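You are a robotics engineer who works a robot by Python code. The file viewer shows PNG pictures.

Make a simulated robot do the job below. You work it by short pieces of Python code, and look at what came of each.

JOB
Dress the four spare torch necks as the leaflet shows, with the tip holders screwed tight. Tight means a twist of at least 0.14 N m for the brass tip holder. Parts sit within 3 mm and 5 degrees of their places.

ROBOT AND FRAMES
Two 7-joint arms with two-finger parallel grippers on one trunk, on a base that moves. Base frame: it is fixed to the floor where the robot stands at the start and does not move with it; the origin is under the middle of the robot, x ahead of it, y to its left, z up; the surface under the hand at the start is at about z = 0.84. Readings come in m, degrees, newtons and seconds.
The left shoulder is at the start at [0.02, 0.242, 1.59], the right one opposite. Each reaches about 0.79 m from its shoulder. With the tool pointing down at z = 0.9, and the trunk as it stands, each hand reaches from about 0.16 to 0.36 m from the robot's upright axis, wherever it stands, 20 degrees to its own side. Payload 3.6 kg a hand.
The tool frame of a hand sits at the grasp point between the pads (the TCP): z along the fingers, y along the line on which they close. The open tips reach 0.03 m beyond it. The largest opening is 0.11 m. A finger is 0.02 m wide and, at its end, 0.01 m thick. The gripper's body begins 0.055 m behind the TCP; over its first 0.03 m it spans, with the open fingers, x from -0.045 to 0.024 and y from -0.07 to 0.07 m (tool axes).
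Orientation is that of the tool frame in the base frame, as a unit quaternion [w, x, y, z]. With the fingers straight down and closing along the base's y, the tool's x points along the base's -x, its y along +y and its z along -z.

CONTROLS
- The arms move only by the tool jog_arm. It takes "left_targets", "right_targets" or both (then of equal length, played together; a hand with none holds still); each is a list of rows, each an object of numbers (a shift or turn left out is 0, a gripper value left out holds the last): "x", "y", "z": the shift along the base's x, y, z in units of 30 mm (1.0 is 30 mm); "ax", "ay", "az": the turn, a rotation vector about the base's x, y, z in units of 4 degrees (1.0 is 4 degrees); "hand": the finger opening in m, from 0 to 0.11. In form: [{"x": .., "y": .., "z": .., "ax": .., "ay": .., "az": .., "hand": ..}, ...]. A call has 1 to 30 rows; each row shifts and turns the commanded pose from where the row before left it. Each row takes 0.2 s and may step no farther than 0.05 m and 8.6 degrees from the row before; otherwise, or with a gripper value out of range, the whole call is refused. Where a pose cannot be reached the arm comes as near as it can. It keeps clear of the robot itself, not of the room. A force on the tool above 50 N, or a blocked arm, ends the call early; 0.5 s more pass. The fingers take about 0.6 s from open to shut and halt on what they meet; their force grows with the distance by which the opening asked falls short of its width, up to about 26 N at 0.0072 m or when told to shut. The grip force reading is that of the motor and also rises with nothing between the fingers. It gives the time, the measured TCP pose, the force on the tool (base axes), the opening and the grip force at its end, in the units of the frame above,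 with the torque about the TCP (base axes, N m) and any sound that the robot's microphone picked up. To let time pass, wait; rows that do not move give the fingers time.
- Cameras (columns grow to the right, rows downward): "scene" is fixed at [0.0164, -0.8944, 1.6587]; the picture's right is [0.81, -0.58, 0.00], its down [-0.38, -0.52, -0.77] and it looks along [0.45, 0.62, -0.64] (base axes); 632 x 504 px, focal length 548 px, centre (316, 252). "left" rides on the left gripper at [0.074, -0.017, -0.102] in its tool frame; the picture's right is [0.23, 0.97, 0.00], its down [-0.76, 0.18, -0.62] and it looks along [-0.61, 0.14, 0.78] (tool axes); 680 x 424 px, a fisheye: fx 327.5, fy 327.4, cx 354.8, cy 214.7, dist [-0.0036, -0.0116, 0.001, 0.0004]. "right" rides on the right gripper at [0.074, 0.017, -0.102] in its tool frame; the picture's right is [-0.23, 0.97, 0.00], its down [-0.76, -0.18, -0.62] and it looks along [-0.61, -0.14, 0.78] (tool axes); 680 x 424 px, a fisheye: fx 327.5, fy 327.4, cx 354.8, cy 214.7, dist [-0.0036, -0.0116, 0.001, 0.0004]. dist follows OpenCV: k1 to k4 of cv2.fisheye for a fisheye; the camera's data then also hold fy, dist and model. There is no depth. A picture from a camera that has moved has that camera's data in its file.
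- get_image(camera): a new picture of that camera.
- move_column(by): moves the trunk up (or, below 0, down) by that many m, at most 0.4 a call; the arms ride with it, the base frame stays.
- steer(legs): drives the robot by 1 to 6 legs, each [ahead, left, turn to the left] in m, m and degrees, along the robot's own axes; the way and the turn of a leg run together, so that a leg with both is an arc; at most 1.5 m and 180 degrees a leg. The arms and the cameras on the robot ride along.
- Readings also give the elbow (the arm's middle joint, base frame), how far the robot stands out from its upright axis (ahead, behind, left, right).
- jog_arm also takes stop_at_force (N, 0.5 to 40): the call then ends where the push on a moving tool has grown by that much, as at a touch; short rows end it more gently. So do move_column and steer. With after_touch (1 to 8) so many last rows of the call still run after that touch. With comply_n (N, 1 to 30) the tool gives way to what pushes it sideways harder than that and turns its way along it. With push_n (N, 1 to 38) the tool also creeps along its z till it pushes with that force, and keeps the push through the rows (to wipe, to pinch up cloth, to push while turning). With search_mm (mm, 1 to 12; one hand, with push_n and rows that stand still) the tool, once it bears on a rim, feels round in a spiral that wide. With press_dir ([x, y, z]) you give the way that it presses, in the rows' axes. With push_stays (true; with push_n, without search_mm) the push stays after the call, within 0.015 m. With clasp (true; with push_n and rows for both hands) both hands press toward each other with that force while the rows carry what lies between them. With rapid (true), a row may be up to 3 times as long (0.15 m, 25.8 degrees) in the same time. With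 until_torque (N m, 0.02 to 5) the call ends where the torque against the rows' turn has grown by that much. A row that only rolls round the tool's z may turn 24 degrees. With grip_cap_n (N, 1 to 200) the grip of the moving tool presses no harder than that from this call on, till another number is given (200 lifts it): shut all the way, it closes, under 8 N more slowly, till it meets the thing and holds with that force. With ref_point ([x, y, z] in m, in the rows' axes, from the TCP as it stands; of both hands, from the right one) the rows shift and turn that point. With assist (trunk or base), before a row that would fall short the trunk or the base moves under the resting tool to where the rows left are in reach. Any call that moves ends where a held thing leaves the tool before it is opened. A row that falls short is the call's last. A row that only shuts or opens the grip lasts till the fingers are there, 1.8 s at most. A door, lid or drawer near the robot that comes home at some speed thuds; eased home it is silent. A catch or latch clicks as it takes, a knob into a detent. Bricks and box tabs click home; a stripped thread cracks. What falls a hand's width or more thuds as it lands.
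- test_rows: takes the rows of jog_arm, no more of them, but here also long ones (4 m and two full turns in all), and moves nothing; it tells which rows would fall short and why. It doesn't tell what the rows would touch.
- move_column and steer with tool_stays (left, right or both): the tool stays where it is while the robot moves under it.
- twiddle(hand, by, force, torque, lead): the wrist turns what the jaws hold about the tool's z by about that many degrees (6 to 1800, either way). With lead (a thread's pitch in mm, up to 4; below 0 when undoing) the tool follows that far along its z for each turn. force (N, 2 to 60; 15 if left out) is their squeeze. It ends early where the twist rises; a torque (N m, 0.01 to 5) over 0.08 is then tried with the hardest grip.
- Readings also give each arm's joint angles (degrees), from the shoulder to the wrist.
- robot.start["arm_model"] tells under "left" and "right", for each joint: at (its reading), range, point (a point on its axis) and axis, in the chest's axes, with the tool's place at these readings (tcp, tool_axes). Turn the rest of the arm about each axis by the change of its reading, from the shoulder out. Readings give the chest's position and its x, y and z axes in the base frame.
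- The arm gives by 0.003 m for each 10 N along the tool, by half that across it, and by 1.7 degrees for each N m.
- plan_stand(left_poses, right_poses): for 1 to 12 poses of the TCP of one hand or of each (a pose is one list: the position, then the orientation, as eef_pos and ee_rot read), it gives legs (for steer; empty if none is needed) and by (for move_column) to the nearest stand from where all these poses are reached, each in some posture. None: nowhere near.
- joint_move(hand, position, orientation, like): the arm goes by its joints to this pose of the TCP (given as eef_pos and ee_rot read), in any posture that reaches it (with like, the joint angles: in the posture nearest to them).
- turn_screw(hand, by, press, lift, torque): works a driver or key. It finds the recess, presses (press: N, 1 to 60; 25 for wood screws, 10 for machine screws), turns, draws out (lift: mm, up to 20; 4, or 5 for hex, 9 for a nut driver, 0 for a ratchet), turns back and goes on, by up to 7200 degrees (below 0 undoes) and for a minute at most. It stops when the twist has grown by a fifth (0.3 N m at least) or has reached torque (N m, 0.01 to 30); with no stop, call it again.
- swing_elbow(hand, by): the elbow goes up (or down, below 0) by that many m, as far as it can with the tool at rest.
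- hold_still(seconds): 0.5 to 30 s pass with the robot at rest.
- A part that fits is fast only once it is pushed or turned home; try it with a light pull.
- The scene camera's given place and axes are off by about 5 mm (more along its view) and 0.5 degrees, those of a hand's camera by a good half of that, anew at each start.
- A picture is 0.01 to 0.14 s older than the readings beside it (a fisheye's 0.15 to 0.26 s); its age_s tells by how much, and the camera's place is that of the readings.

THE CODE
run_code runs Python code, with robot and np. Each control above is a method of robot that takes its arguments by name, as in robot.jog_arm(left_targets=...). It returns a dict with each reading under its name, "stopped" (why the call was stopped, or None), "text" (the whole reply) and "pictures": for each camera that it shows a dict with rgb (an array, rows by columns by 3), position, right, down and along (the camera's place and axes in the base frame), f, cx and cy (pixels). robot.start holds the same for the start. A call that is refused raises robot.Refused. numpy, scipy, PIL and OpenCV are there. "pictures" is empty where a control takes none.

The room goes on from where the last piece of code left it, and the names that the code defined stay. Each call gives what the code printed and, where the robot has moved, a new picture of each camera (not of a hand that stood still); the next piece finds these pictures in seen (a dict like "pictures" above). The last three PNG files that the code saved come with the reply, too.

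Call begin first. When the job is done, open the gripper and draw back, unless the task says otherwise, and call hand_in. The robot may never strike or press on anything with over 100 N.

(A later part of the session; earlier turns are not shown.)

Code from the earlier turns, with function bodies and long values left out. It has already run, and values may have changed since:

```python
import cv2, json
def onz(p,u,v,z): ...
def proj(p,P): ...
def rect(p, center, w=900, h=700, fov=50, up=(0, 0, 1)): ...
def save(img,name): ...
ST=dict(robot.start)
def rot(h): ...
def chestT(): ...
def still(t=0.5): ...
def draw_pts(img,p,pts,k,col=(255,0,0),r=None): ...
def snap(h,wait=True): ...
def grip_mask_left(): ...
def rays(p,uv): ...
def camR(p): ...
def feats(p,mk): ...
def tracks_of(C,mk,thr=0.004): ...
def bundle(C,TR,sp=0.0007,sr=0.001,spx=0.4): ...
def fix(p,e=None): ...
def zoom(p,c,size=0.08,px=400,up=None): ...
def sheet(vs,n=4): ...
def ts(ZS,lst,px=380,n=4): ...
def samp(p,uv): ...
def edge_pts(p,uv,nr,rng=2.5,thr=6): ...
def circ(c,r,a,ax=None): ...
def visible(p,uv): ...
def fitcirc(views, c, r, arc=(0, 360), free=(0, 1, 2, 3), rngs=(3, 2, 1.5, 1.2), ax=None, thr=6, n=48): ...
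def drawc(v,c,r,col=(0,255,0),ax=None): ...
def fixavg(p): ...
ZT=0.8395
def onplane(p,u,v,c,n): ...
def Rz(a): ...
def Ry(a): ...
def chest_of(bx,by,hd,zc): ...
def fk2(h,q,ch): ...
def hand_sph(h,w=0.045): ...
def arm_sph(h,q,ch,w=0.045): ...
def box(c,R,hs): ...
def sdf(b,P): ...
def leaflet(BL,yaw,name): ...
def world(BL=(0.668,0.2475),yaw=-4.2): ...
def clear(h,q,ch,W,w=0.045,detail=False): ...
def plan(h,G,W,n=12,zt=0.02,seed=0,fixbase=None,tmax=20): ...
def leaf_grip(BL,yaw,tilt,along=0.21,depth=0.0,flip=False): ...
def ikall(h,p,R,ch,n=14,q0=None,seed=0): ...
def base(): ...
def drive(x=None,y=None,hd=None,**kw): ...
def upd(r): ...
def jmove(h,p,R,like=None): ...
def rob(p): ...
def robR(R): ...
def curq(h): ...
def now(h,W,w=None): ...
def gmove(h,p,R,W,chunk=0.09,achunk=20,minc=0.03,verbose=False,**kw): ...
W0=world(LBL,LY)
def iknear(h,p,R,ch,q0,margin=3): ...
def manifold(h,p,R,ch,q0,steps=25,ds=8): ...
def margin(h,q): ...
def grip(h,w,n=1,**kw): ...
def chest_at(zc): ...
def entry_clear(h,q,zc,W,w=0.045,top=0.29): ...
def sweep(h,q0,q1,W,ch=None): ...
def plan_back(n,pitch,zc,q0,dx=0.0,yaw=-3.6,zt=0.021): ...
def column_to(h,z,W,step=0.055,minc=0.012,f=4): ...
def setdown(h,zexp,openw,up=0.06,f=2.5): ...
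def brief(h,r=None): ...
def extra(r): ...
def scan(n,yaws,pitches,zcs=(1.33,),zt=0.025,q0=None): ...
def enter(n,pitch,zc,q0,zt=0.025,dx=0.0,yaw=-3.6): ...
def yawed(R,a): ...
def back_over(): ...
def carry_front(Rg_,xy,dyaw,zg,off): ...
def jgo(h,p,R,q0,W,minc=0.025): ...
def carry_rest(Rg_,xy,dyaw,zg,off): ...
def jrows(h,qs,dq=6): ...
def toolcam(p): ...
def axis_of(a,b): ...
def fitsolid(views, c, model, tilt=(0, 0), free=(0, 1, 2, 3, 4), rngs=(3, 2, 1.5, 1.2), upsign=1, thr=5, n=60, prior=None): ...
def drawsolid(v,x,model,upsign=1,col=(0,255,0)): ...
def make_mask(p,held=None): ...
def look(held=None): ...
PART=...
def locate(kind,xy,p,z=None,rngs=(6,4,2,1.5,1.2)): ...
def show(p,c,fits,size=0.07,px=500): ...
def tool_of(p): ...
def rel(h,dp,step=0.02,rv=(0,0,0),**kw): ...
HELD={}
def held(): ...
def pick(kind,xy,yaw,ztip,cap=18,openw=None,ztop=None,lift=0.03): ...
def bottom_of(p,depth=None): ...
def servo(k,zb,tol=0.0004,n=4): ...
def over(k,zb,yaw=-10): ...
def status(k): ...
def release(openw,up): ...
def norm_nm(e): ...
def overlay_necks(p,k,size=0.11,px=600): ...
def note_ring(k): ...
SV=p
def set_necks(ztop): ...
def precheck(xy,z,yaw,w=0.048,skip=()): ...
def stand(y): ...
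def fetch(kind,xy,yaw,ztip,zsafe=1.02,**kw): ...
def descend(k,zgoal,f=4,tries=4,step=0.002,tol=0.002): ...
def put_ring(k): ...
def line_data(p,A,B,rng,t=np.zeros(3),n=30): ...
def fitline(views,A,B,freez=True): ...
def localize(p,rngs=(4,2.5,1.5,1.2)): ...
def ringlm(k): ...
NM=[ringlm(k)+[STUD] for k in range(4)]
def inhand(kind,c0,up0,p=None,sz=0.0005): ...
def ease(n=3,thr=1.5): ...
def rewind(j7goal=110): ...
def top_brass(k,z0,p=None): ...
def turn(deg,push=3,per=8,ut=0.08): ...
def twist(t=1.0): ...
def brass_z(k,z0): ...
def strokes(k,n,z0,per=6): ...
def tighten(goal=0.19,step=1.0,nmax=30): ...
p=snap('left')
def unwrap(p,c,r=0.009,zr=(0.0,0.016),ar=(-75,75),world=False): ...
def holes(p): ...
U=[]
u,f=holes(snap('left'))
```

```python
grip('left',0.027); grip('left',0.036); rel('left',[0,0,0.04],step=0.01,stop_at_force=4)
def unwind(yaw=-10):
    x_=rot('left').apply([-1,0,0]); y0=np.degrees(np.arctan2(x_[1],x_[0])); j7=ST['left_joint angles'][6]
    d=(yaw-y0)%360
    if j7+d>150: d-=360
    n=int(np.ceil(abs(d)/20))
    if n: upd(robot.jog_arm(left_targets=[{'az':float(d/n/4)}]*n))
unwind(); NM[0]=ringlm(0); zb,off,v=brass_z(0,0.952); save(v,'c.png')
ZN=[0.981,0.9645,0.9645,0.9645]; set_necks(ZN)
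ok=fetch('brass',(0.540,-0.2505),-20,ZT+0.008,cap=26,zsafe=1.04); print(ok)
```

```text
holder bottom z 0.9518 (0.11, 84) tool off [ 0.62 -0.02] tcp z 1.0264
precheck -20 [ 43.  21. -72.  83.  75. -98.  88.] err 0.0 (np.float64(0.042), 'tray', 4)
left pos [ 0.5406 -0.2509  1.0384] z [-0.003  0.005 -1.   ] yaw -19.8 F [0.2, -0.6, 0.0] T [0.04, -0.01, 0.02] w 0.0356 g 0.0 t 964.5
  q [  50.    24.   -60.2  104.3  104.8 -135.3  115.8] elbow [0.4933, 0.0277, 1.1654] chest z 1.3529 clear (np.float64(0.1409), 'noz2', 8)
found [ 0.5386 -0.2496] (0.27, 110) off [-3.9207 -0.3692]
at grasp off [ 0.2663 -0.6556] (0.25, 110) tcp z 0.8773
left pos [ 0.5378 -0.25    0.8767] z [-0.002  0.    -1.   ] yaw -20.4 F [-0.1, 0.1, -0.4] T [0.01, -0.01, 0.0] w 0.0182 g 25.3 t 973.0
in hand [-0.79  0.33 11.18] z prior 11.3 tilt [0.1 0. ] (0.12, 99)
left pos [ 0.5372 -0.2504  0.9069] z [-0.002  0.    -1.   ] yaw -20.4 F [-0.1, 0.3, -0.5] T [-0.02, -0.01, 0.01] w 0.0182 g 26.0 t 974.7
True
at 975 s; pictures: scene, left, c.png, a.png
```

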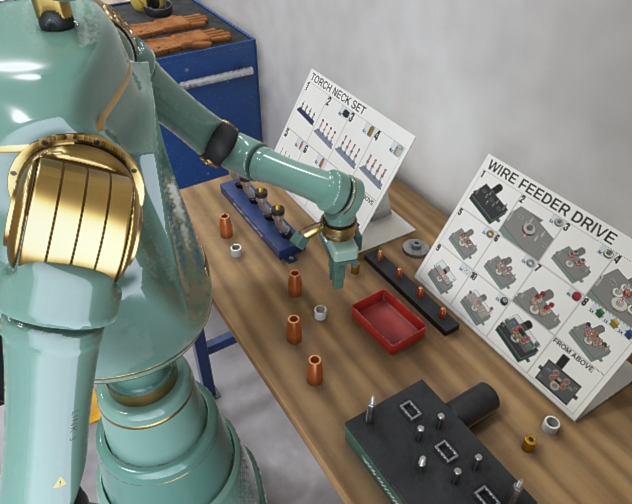

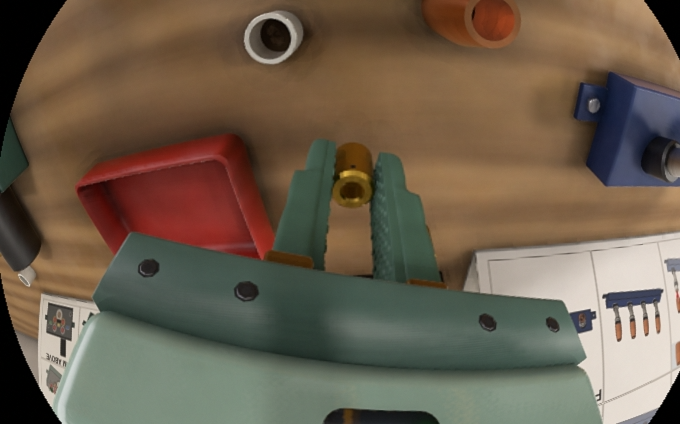

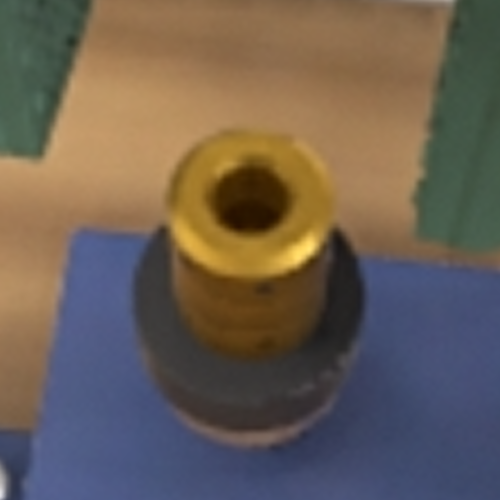

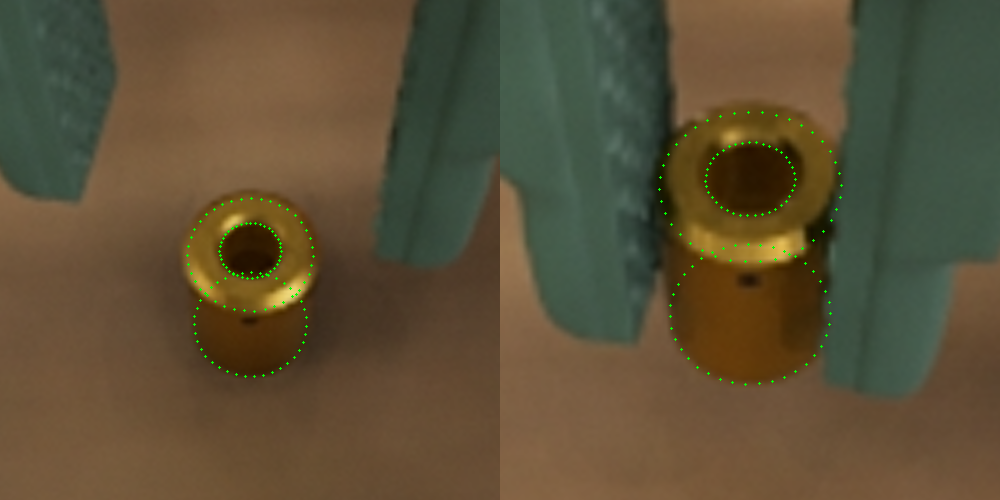

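```python
def start_brass(k):
    if not over(k,0.9645+0.008): return False
    p,e=servo(k,0.9645+0.003,tol=0.0004)
    if np.linalg.norm(e[:2])>0.0004: rel('left',[*(e[:2]*0.5),0])
    for i in range(3):
        r=rel('left',[0,0,-0.012 if i==0 else -0.006],step=0.001,stop_at_force=3); p,b_=status(k)
        if b_[2]<0.9595: break
        ease(); 
    if b_[2]>0.9595: return False
    ease(); upd(robot.jog_arm(left_targets=[{}]*6,push_n=4)); p,b_=status(k)
    deg=min(200,ST['left_joint angles'][6]+145); n=int(np.ceil(deg/8)); ref=[float(a) for a in rot('left').apply([HELD['c'][0],0,0])]
    r=upd(robot.jog_arm(left_targets=[{'az':float(-deg/n/4)}]*n,until_torque=0.1,push_n=4,ref_point=ref)); p,b_=status(k); print('turned',deg,ST['left_joint angles'])
    return not r['stopped']
def strokes(k,n,z0,per=8):
    for s_ in range(n):
        r=rewind(105); 
        if r['stopped']: return False
        zb,off,v=brass_z(k,z0); z0=zb-0.001; save(v,'a.png')
        if np.linalg.norm(off)>0.0006: rel('left',[*(-off*0.7),0])
        grip('left',0.0,grip_cap_n=200); ease()
        for i in range(2):
            r=turn(120,per=per if zb>0.953 else 5,ut=0.09); print('j7',ST['left_joint angles'][6],ST['left_contact_force'],ST['left_ft_torque'])
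            if r['stopped']: return True
    return False
ok=start_brass(1); print(ok)
if ok: ok=strokes(1,5,0.956); print(ok)
```

```text
left pos [0.5345 0.1082 1.0399] z [-0.006  0.005 -1.   ] yaw -9.9 F [-0.2, 1.0, -1.0] T [0.0, 0.01, 0.0] w 0.0182 g 26.0 t 979.7
  q [ -2.   99.8 -28.4 124.4  97.9 -68.1  64.5] elbow [0.3792, 0.2918, 1.3911] chest z 1.3522 clear (np.float64(0.0564), 'neck1', 0)
 err mm [-1.95 -1.08 -4.47] tilt [-0.06 -0.11] t [-0.5  0.3  1. ] (0.14, 242)
 err mm [-0.26 -0.31  0.34] tilt [-0.05 -0.06] t [-0.9 -0.8  0.2] (0.15, 245)
 err mm [-0.27 -0.4   0.25] tilt [-0.08 -0.06] t [-0.9 -0.9  0.2] (0.15, 245)
 err mm [ 1.   -0.41 -0.23] tilt [-0.03 -0.04] t [-0.3 -0.1  0.5] (0.14, 245)
  >> stopped in row 12 (left hand): touch
 bottom z 0.9563 off [0.04 0.12] F [2.4, 0.6, -1.7] T [0.08, -0.08, -0.03] w 0.0181 (0.16, 250)
 bottom z 0.9563 off [0.02 0.13] F [-2.0, 0.4, 3.2] T [0.04, 0.0, 0.02] w 0.0181 (0.15, 248)
 bottom z 0.9551 off [ 0.12 -0.17] F [4.0, -0.5, 3.0] T [-0.09, -0.04, 0.0] w 0.0181 (0.23, 219)
turned 200 [-2.8, 89.6, -29.7, 119.7, 90.1, -71.3, -134.9]
True
 holder bottom z 0.9555 (0.37, 85) tool off [ 0.56 -0.01] tcp z 0.9913
j7 -15.6 [1.1, 2.8, 4.9] [-0.01, 0.04, 0.01]
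j7 -134.7 [2.7, 3.1, 0.8] [0.0, 0.01, -0.01]
 holder bottom z 0.9546 (0.29, 85) tool off [ 0.29 -0.3 ] tcp z 0.9907
j7 -15.9 [0.4, 2.7, 0.8] [-0.04, 0.0, 0.03]
j7 -134.9 [3.1, 1.5, 4.8] [0.11, -0.03, 0.03]
 holder bottom z 0.9534 (0.32, 84) tool off [ 0.46 -0.27] tcp z 0.9891
j7 -15.4 [0.9, 3.2, 3.0] [-0.04, 0.0, 0.02]
j7 -135.6 [3.0, 2.9, 3.8] [-0.02, -0.05, 0.02]
 holder bottom z 0.9525 (0.35, 83) tool off [ 0.89 -0.19] tcp z 0.9868
j7 -14.7 [1.3, 3.2, 1.7] [0.01, 0.02, 0.06]
  >> stopped in row 11 (left hand): the torque grew by the amount asked; the commanded pose is now the measured one
j7 -62.2 [0.3, 0.7, 1.8] [-0.01, 0.01, -0.12]
True
at 1053 s; pictures: scene, left, a.png
```

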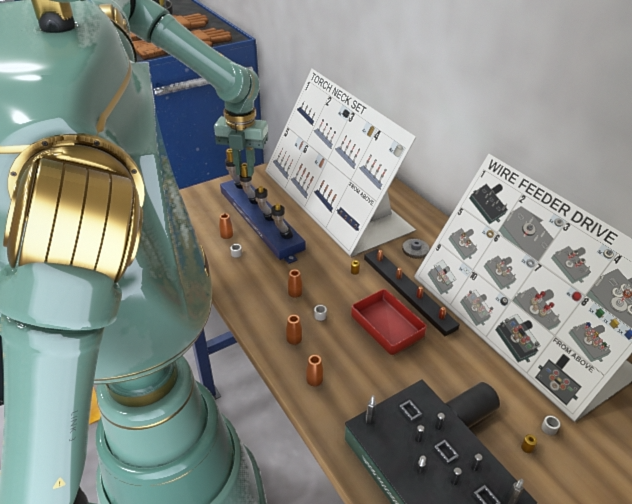

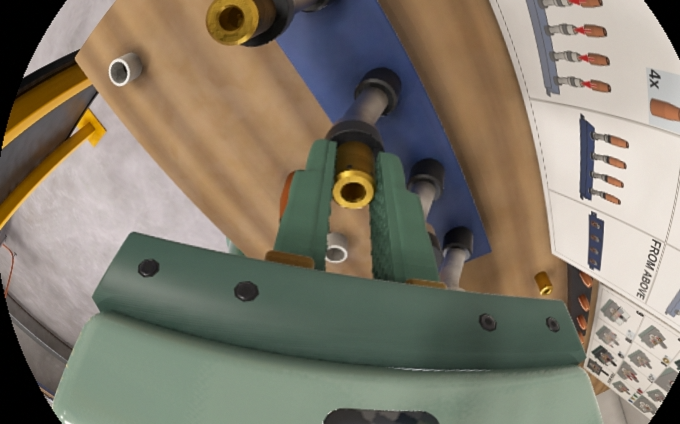

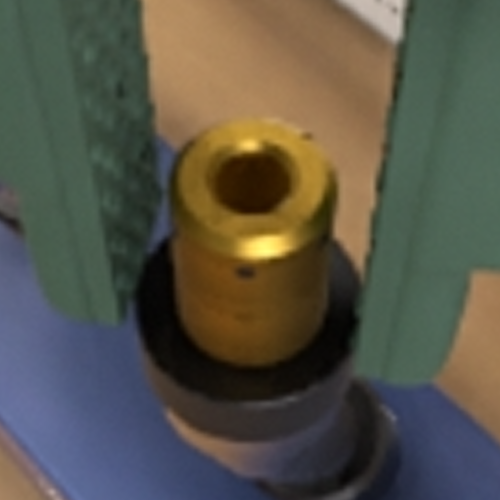

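```python
def tighten(goal=0.215,nmax=30):
    T=[]; u0,_=holes(snap('left')); j0=ST['left_joint angles'][6]
    for i in range(nmax):
        if ST['left_joint angles'][6]<-158: print('wrist at its end',T); return False
        n=3 if (len(T)<2 or np.mean(T[-2:])<0.15) else 2
        r=upd(robot.jog_arm(left_targets=[{'az':-1/4}]*n,until_torque=0.32)); T.append(ST['left_ft_torque'][2])
        if r['stopped'] or (len(T)>=3 and np.mean(T[-3:])>=goal): break
    u1,_=holes(snap('left')); print('turned %.0f'%(j0-ST['left_joint angles'][6]),'twists',T); save(np.vstack([u0,u1]),'b.png')
    return len(T)>=3 and np.mean(T[-3:])>=goal-0.02
ok=tighten(); print(ok)
```

```text
turned 19 twists [0.14, 0.13, 0.18, 0.17, 0.19, 0.2, 0.24, 0.21]
True
at 1059 s; pictures: scene, left, b.png
```

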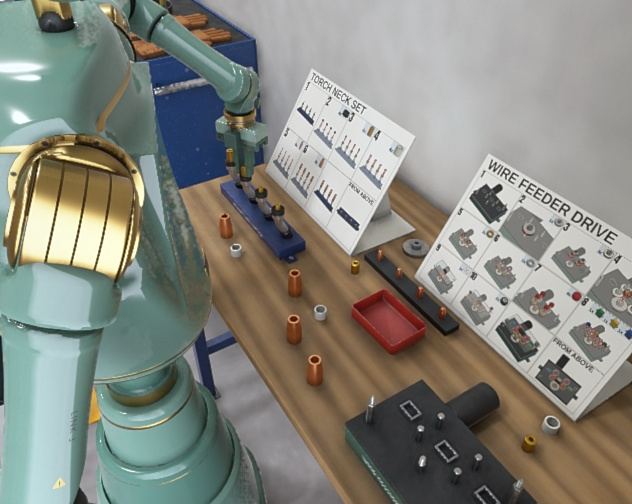

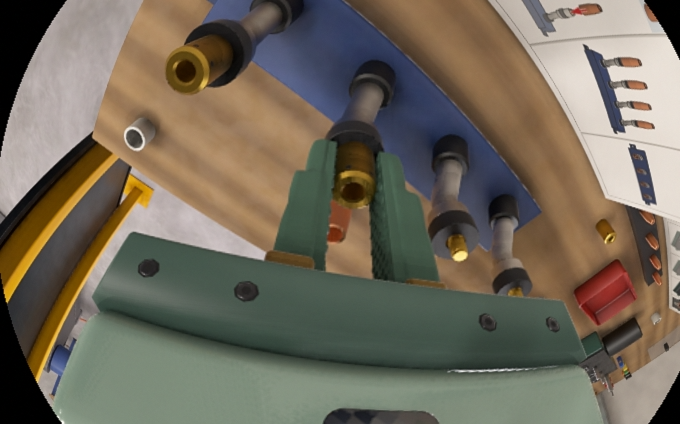

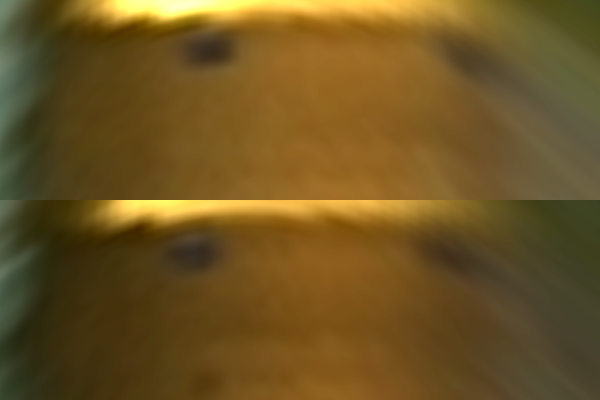

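```python
def finish_brass(k):
    grip('left',0.027); grip('left',0.036); rel('left',[0,0,0.04],step=0.01,stop_at_force=4); unwind()
    NM[k]=ringlm(k); zb,off,v=brass_z(k,0.952); save(v,'c.png'); ZN[k]=0.981; set_necks(ZN)
finish_brass(1)
print(onz(SV,608,80,ZT+0.0265))
for yaw in(-20,0,15): precheck((0.615,-0.215),ZT+0.038,yaw,0.036)
```

```text
holder bottom z 0.9517 (0.24, 85) tool off [ 1.59 -0.22] tcp z 1.0255
[ 0.6152 -0.2163  0.866 ]
precheck -20 [ 41.  21. -59.  72.  74. -99.  72.] err 0.0 (np.float64(0.0119), 'Lboard', 38)
precheck 0 [ 41.  21. -57.  72.  73. -99.  91.] err 0.0 (np.float64(0.0283), 'Lboard', 32)
precheck 15 [  40.   20.  -56.   72.   73. -100.  106.] err 0.0 (np.float64(0.0323), 'tips', 4)
at 1065 s; pictures: scene, left, c.png
```

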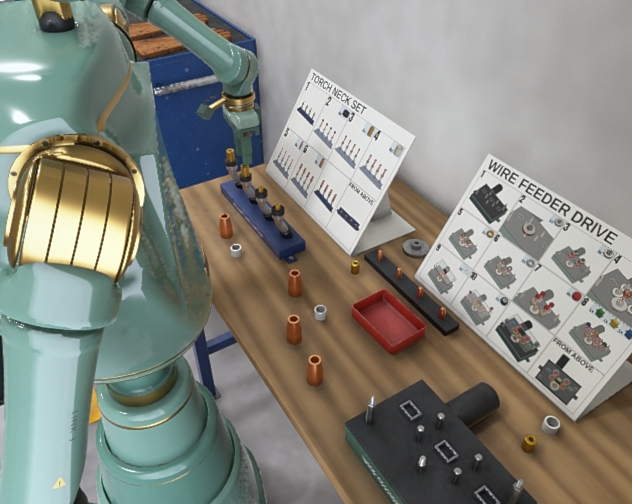

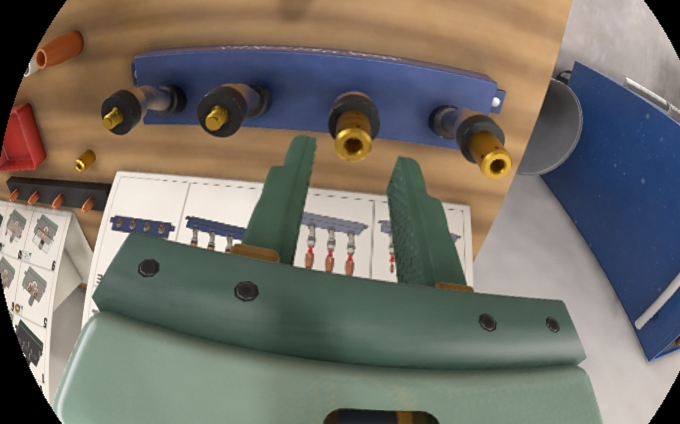

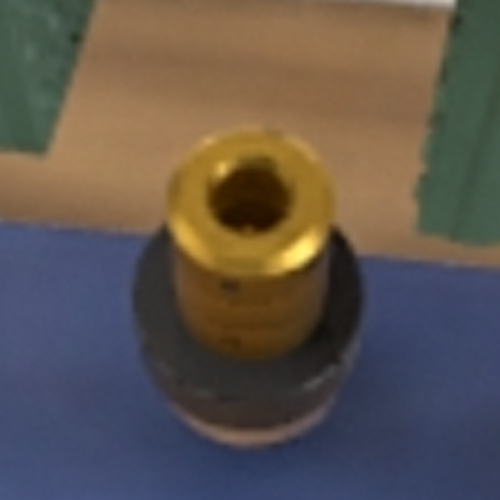

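```python
ok=fetch('brass',(0.6152,-0.2163),10,ZT+0.008,cap=26,zsafe=1.04); print(ok)
if ok: ok=start_brass(2); print(ok)
```

```text
precheck 10 [  40.   20.  -57.   72.   73. -100.  101.] err 0.0 (np.float64(0.0324), 'Lboard', 32)
left pos [ 0.6141 -0.2161  1.039 ] z [-0.001 -0.006 -1.   ] yaw 10.2 F [-0.4, 1.3, -0.9] T [-0.03, -0.04, 0.0] w 0.0356 g 0.0 t 1069.7
  q [  51.2   27.2  -53.8   94.4  101.9 -131.   129. ] elbow [0.5, 0.0438, 1.1771] chest z 1.3524 clear (np.float64(0.0939), 'Lrib12', 38)
found [ 0.6163 -0.2168] (0.25, 107) off [-0.2106 -0.5857]
at grasp off [-0.1347  0.1277] (0.24, 93) tcp z 0.8773
left pos [ 0.616  -0.216   0.8777] z [-0.004 -0.002 -1.   ] yaw 10.2 F [-0.3, 0.8, 1.0] T [0.04, 0.03, -0.02] w 0.0177 g 25.7 t 1077.6
in hand [-0.09  0.24 11.33] z prior 11.3 tilt [0.  0.1] (0.1, 98)
left pos [ 0.6161 -0.2157  0.9089] z [-0.002 -0.002 -1.   ] yaw 10.2 F [0.5, -0.4, -0.7] T [-0.01, 0.01, -0.01] w 0.0177 g 26.0 t 1079.4
True
left pos [0.5248 0.0283 1.0355] z [ 0.003 -0.006 -1.   ] yaw -9.9 F [-1.0, -0.7, -1.3] T [0.0, 0.0, 0.01] w 0.0177 g 26.4 t 1083.5
  q [   7.9   74.9  -25.6  129.6   97.7 -102.1   87.1] elbow [0.3785, 0.2763, 1.2635] chest z 1.354 clear (np.float64(0.0526), 'neck2', 8)
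 err mm [ 0.1  -1.22 -5.77] tilt [-0.21  0.21] t [-0.7 -0.7 -0.3] (0.14, 214)
 err mm [-0.45  1.06 -0.45] tilt [-0.2   0.23] t [-0.7 -0.5 -0.3] (0.17, 211)
 err mm [-0.31 -1.18  0.17] tilt [-0.17  0.2 ] t [-0.2 -0.  -0.1] (0.16, 211)
 err mm [-0.67  0.24 -0.33] tilt [-0.2   0.19] t [0.2 0.9 0.2] (0.16, 213)
  >> stopped in row 7 (left hand): touch
 bottom z 0.9621 off [ 0.68 -0.53] F [-0.8, 1.5, 0.8] T [0.07, 0.03, 0.02] w 0.0177 (0.16, 213)
 bottom z 0.9563 off [0.23 0.15] F [-1.1, 0.5, -1.3] T [0.05, 0.07, 0.02] w 0.0174 (0.18, 209)
 bottom z 0.9563 off [0.23 0.16] F [-0.9, -0.4, 2.7] T [0.06, 0.08, -0.03] w 0.0174 (0.18, 216)
 bottom z 0.9554 off [ 0.22 -0.  ] F [3.7, -0.5, 3.6] T [0.03, -0.03, 0.01] w 0.0174 (0.2, 189)
turned 200 [10.2, 71.9, -33.6, 123.9, 89.7, -96.1, -117.8]
True
at 1105 s; pictures: scene, left, a.png
```

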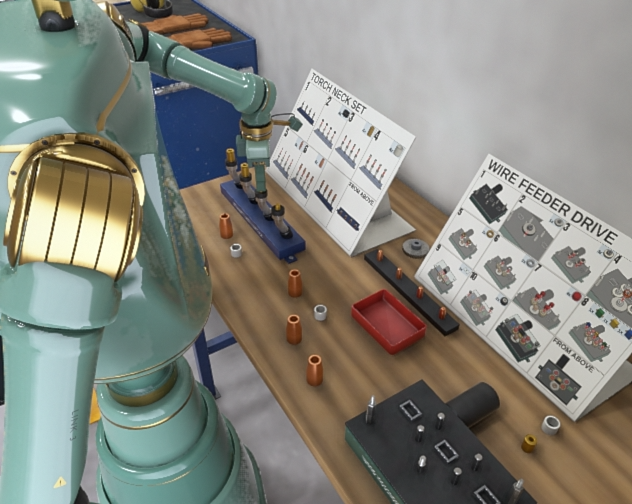

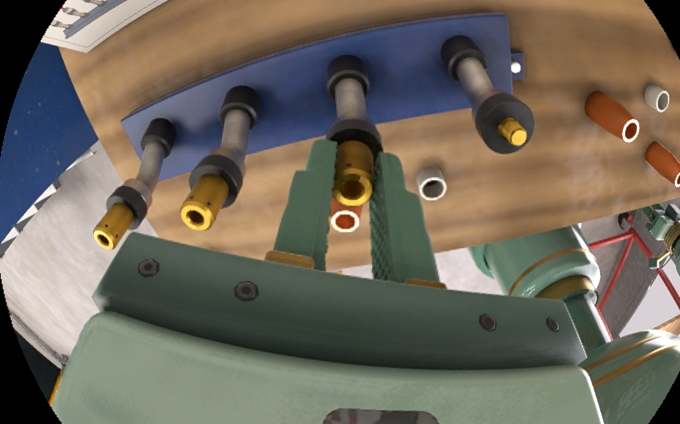

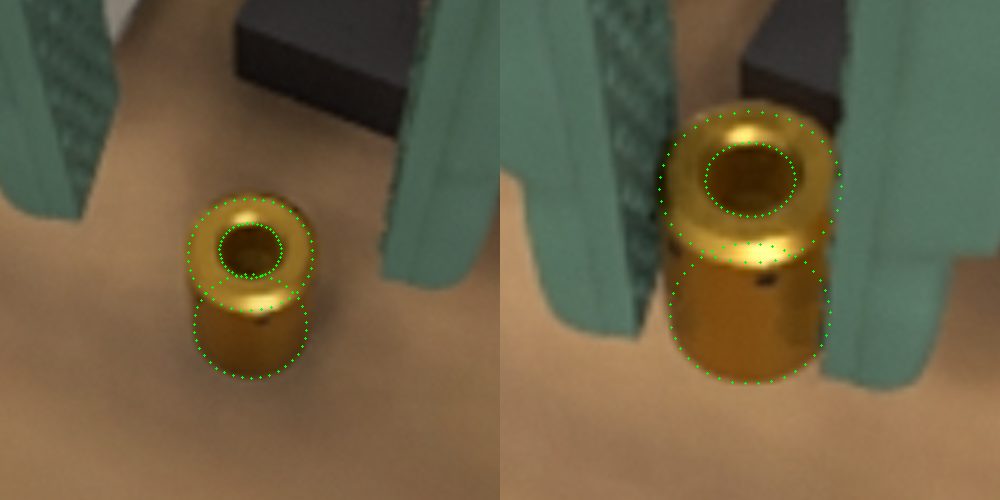

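```python
ok=strokes(2,5,0.956); print(ok)
if ok: ok=tighten(); print(ok)
if ok: finish_brass(2)
```

```text
holder bottom z 0.9556 (0.28, 75) tool off [ 0.38 -0.16] tcp z 0.9922
j7 -14.9 [1.9, 1.8, 0.9] [-0.01, -0.02, 0.03]
j7 -135.2 [2.9, 0.8, 2.7] [0.02, 0.03, 0.03]
 holder bottom z 0.9546 (0.37, 74) tool off [ 0.32 -0.66] tcp z 0.9895
j7 -14.6 [2.4, 3.8, 0.5] [0.01, 0.0, 0.06]
j7 -135.0 [3.5, -1.6, 2.0] [-0.08, -0.09, 0.02]
 holder bottom z 0.9536 (0.29, 84) tool off [-0.37  0.32] tcp z 0.9875
j7 -15.0 [4.0, 2.0, -0.5] [0.0, 0.03, 0.05]
j7 -135.0 [3.6, 1.1, 3.1] [-0.09, -0.11, -0.01]
 holder bottom z 0.9526 (0.27, 85) tool off [ 0.2  -0.07] tcp z 0.9859
j7 -14.7 [1.9, 4.4, 1.2] [-0.04, 0.04, 0.06]
  >> stopped in row 8 (left hand): the torque grew by the amount asked; the commanded pose is now the measured one
j7 -52.3 [-1.1, 0.6, 1.3] [0.08, 0.02, -0.06]
True
turned 30 twists [0.11, 0.1, 0.17, 0.14, 0.16, 0.17, 0.18, 0.21, 0.2, 0.22, 0.19, 0.23, 0.25]
True
 holder bottom z 0.9520 (0.26, 81) tool off [ 0.63 -0.16] tcp z 1.0245
at 1175 s; pictures: scene, left, a.png, b.png, c.png
```

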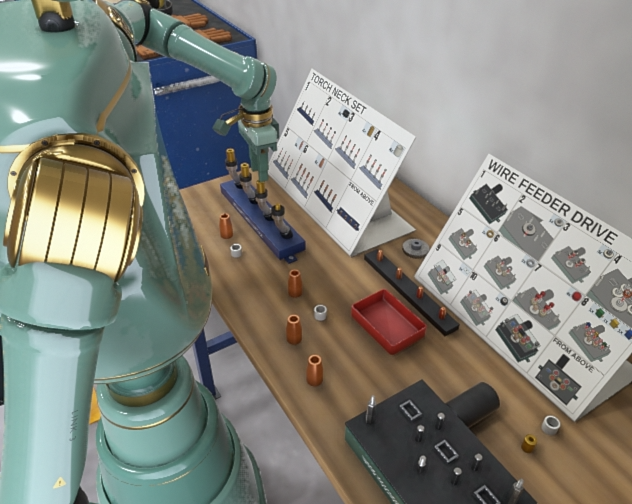

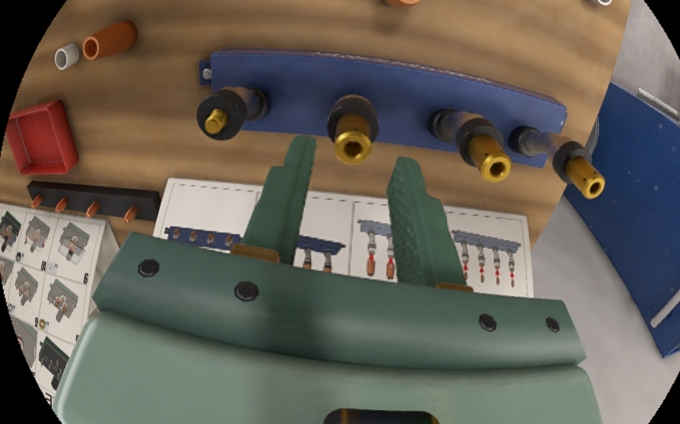

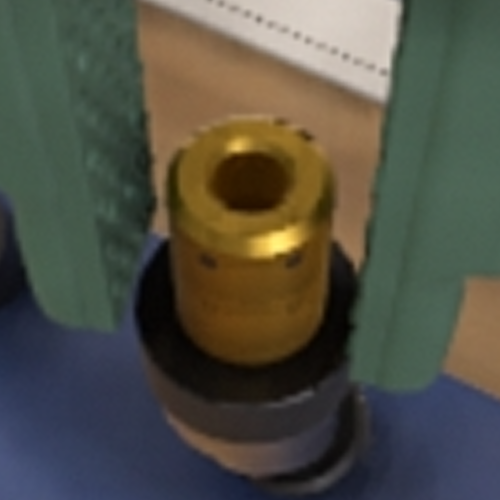

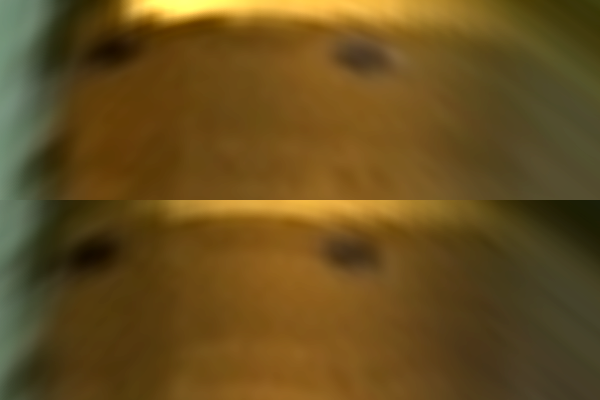

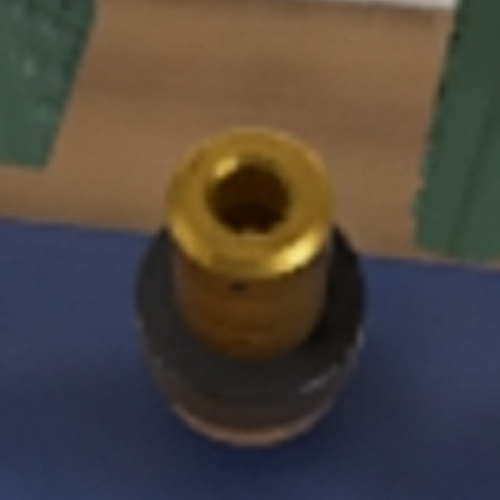

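```python
import inspect
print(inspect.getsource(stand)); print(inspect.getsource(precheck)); print(list(W0.keys())); print(PART)
stand(-0.64)
for yaw in (-30,-10,10,30):
    precheck((0.578,-0.712),ZT+0.038,yaw,0.036,())
```

```text
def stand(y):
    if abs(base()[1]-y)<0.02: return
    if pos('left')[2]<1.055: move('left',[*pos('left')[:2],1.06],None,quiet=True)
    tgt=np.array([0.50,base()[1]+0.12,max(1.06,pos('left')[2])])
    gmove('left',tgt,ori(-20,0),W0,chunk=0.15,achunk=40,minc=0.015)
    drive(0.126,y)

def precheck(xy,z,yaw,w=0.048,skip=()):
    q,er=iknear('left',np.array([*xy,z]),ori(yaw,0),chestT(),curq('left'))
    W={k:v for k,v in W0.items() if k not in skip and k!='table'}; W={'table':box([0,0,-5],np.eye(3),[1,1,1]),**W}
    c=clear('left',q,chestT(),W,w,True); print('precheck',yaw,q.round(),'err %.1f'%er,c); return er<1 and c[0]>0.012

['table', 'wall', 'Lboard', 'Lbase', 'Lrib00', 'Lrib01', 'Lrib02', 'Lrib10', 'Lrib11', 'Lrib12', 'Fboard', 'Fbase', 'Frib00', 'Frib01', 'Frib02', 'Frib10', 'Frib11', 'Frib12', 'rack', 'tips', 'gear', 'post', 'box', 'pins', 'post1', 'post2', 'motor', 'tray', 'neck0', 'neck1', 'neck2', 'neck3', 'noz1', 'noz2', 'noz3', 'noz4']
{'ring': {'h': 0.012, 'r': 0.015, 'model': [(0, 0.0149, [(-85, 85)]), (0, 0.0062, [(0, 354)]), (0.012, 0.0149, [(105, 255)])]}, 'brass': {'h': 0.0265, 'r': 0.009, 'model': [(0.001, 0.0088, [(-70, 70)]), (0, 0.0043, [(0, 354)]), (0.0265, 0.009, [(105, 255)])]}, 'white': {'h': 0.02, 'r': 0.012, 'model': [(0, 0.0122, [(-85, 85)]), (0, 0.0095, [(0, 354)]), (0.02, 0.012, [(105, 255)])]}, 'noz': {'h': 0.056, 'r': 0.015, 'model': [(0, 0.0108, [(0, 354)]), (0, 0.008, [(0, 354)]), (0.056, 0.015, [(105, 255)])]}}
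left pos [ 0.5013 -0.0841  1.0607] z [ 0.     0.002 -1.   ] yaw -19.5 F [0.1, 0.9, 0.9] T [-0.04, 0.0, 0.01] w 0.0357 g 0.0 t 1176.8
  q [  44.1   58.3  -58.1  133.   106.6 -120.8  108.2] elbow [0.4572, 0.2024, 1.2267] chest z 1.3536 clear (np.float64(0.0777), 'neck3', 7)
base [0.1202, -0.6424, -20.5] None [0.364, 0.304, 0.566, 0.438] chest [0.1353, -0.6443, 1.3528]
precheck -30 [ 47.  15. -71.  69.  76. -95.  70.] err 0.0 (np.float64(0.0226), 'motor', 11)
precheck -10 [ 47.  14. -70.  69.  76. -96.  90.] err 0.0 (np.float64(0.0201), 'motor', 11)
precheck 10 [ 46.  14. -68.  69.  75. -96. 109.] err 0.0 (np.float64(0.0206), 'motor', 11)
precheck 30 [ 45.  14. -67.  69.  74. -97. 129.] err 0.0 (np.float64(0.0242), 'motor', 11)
at 1180 s; pictures: scene, right, left
```

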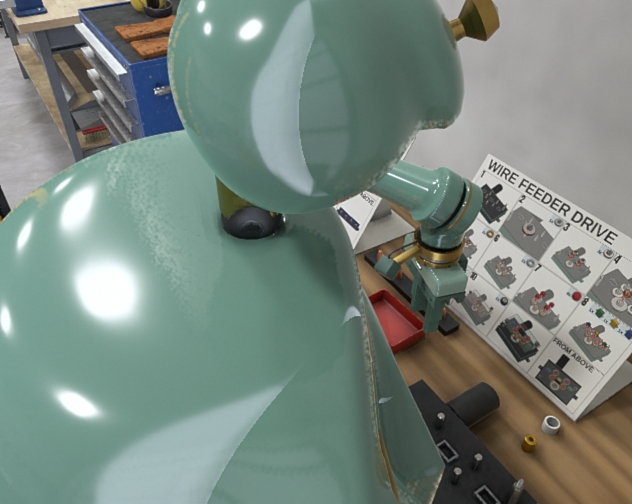

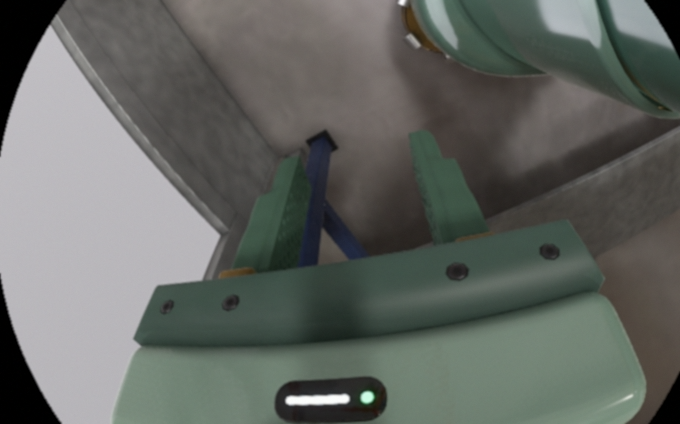

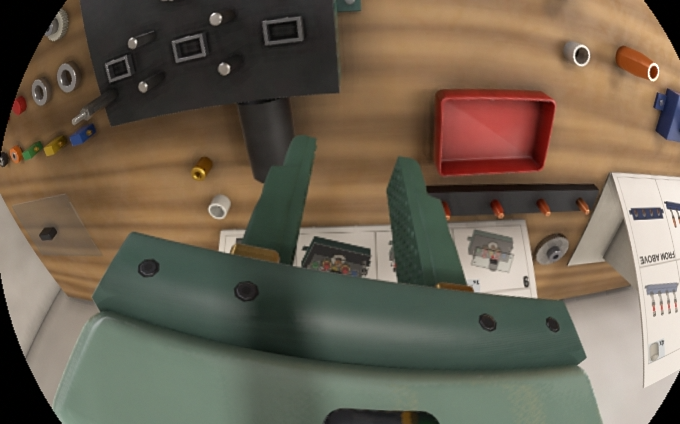

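```python
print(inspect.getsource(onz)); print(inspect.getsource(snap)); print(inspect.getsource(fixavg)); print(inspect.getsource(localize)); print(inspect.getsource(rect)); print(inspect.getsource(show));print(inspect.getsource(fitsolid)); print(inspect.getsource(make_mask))
p=look()
print(onz(p,(198,173),ZT+0.027), onz(p,(217,211),ZT+0.02))
for uv in [(446,214),(498,213),(547,211),(587,210)]: print(onz(p,uv,0.881))
print(onz(p,(262,181),ZT+0.04),onz(p,(245,103),ZT+0.04))
```

```text
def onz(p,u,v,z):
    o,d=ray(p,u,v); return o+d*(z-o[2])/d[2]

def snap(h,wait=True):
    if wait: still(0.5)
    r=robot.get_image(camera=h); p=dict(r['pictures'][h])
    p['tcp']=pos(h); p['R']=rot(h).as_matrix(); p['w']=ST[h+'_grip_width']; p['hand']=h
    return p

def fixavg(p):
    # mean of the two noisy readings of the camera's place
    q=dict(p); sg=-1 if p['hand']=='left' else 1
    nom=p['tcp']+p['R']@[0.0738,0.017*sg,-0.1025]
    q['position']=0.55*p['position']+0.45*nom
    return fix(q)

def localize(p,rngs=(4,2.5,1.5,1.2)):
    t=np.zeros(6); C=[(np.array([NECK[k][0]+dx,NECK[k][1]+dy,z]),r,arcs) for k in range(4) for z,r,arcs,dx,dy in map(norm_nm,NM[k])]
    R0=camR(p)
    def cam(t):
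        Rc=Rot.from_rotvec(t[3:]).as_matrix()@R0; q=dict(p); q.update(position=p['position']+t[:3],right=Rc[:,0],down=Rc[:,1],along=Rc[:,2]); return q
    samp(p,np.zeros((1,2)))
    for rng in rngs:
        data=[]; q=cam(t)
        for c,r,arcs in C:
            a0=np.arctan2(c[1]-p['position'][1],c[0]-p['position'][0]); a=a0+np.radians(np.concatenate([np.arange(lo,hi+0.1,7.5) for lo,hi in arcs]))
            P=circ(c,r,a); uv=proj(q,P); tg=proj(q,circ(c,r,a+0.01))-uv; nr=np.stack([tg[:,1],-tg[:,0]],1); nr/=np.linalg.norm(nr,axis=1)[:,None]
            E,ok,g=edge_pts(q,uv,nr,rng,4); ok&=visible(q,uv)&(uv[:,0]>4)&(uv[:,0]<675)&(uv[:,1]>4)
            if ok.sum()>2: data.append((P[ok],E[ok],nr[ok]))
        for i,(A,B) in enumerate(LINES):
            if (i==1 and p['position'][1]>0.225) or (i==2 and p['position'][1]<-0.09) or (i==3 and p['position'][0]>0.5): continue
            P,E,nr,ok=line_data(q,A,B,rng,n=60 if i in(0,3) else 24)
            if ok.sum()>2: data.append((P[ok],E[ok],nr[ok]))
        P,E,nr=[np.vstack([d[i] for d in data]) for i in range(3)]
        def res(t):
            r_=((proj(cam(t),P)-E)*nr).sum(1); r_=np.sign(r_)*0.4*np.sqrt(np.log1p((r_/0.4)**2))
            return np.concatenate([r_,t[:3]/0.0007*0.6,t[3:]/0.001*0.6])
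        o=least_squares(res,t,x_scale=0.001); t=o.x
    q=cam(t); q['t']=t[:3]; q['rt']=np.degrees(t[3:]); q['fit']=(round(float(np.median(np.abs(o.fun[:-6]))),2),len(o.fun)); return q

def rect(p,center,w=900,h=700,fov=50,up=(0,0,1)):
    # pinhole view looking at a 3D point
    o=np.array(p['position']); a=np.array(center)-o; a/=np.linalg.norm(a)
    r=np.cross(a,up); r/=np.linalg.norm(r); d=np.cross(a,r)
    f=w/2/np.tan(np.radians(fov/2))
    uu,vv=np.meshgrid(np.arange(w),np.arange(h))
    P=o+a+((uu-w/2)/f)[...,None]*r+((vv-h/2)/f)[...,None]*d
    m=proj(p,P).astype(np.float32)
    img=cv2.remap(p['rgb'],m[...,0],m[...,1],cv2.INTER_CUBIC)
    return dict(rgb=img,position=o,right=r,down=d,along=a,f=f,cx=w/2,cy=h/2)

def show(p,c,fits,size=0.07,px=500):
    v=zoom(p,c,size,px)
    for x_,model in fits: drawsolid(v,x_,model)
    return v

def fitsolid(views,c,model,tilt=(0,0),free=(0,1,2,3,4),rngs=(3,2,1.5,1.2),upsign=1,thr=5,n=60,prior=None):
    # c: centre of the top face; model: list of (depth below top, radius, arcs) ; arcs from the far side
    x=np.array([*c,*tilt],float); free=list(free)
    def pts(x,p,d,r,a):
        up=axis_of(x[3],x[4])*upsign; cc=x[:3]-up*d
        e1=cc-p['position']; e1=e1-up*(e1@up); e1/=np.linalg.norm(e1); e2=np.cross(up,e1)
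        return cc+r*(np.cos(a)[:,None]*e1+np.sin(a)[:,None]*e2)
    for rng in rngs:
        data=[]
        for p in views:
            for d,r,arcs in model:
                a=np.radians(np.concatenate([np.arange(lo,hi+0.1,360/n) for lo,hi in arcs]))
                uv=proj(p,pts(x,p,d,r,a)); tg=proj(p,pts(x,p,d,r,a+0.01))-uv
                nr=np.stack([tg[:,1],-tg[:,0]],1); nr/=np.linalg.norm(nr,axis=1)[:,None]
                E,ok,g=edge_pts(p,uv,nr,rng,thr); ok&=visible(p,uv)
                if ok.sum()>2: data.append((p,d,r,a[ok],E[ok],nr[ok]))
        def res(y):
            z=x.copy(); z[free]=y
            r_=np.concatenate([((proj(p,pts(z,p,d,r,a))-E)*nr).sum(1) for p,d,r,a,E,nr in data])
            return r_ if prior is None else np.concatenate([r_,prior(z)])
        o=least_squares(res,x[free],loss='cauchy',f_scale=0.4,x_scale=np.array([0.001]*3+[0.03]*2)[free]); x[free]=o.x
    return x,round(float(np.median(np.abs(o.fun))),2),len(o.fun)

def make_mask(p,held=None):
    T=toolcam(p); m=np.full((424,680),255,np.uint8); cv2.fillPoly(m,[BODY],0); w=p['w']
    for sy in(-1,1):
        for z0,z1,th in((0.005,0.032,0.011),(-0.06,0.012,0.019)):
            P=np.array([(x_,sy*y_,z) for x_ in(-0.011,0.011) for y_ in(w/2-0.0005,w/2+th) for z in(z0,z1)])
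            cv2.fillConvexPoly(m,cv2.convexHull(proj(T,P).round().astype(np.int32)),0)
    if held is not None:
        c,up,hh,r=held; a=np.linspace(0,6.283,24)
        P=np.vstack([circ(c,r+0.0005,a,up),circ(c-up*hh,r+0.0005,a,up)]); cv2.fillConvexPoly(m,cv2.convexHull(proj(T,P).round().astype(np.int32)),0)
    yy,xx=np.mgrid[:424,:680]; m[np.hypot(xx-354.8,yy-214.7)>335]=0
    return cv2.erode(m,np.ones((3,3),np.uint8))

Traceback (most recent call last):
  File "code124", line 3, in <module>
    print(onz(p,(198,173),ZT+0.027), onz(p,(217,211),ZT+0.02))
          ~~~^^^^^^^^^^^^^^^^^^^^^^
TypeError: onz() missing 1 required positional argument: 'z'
at 1180 s; pictures: scene
```

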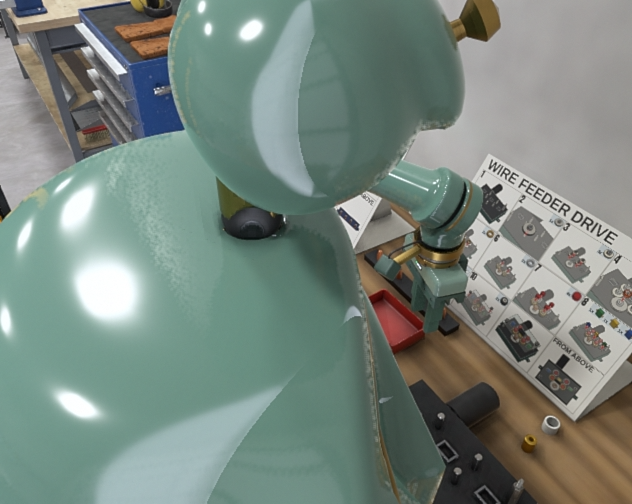

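```python
print(onz(p,198,173,ZT+0.027), onz(p,217,211,ZT+0.02))
for uv in [(446,214),(498,213),(547,211),(587,210)]: print(onz(p,*uv,0.881))
print(onz(p,262,181,ZT+0.04),onz(p,245,103,ZT+0.04))
print(W0['motor'],W0['tips'],W0['Fboard'])
save(sheet([zoom(p,[0.6,-0.71,0.85],0.2,600),zoom(p,[0.665,-0.33,0.86],0.3,600)],2),'a.png')
```

```text
[ 0.5786 -0.7067  0.8665] [ 0.6394 -0.707   0.8595]
[ 0.6561 -0.4326  0.881 ]
[ 0.6614 -0.3679  0.881 ]
[ 0.6655 -0.298   0.881 ]
[ 0.6706 -0.2294  0.881 ]
[ 0.592  -0.6271  0.8795] [ 0.5049 -0.6218  0.8795]
(array([ 0.547, -0.636,  0.868]), array([[ 0.998 ,  0.0628,  0.    ],
       [-0.0628,  0.998 ,  0.    ],
       [ 0.    ,  0.    ,  1.    ]]), array([0.055, 0.028, 0.028])) (array([ 0.668, -0.33 ,  0.86 ]), array([[ 0.998 ,  0.0628,  0.    ],
       [-0.0628,  0.998 ,  0.    ],
       [ 0.    ,  0.    ,  1.    ]]), array([0.02 , 0.135, 0.022])) (array([ 0.7703, -0.5199,  0.9728]), array([[ 0.8639,  0.0698,  0.4988],
       [-0.0604,  0.9976, -0.0349],
       [-0.5   ,  0.    ,  0.866 ]]), array([0.004, 0.21 , 0.151]))
at 1180 s; pictures: a.png
```

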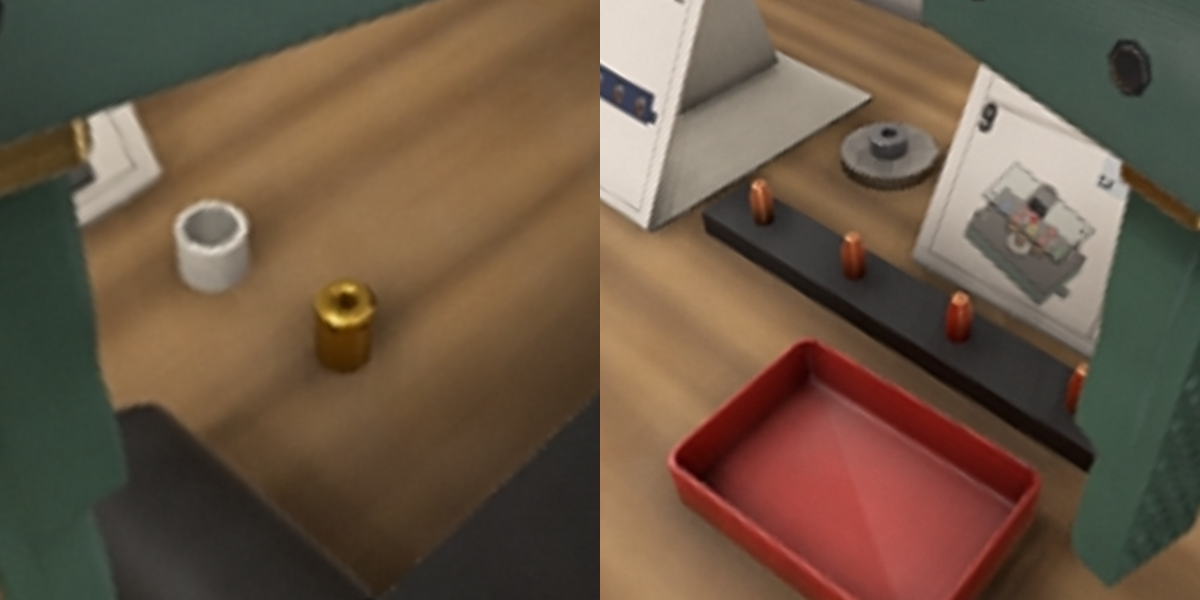

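```python
for yaw in (-45,-35): precheck((0.5786,-0.7067),ZT+0.038,yaw,0.034,())
ok=fetch('brass',(0.5786,-0.7067),-40,ZT+0.008,cap=26,zsafe=1.04,openw=0.034); print(ok)
```

```text
precheck -45 [ 47.  15. -71.  70.  77. -94.  55.] err 0.0 (np.float64(0.0218), 'motor', 11)
precheck -35 [ 47.  15. -71.  70.  76. -95.  65.] err 0.0 (np.float64(0.0192), 'motor', 11)
precheck -40 [ 47.  15. -71.  70.  77. -95.  60.] err 0.0 (np.float64(0.0196), 'motor', 11)
left pos [ 0.5799 -0.7056  1.0396] z [-0.001  0.004 -1.   ] yaw -40.0 F [0.4, 0.1, 0.5] T [-0.02, 0.0, 0.0] w 0.0357 g 0.1 t 1182.7
  q [  55.6   20.7  -61.7   91.9  101.4 -128.3   85. ] elbow [0.5036, -0.4306, 1.1831] chest z 1.3531 clear (np.float64(0.1043), 'Frib12', 38)
found [ 0.5803 -0.7103] (0.18, 102) off [ 3.0743 -4.8038]
at grasp off [-0.2286  0.3052] (0.25, 102) tcp z 0.8796
left pos [ 0.5801 -0.7104  0.8793] z [ 0.001  0.004 -1.   ] yaw -39.9 F [0.0, -0.3, 0.3] T [-0.01, 0.0, 0.01] w 0.0181 g 26.4 t 1190.8
in hand [ 0.39  0.25 13.37] z prior 13.6 tilt [0.9 0.3] (0.14, 98)
left pos [ 0.5816 -0.7106  0.9075] z [ 0.001  0.004 -1.   ] yaw -39.9 F [0.3, 0.7, -0.4] T [0.02, 0.02, -0.01] w 0.0181 g 25.3 t 1192.5
True
at 1193 s; pictures: scene, left, a.png
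```

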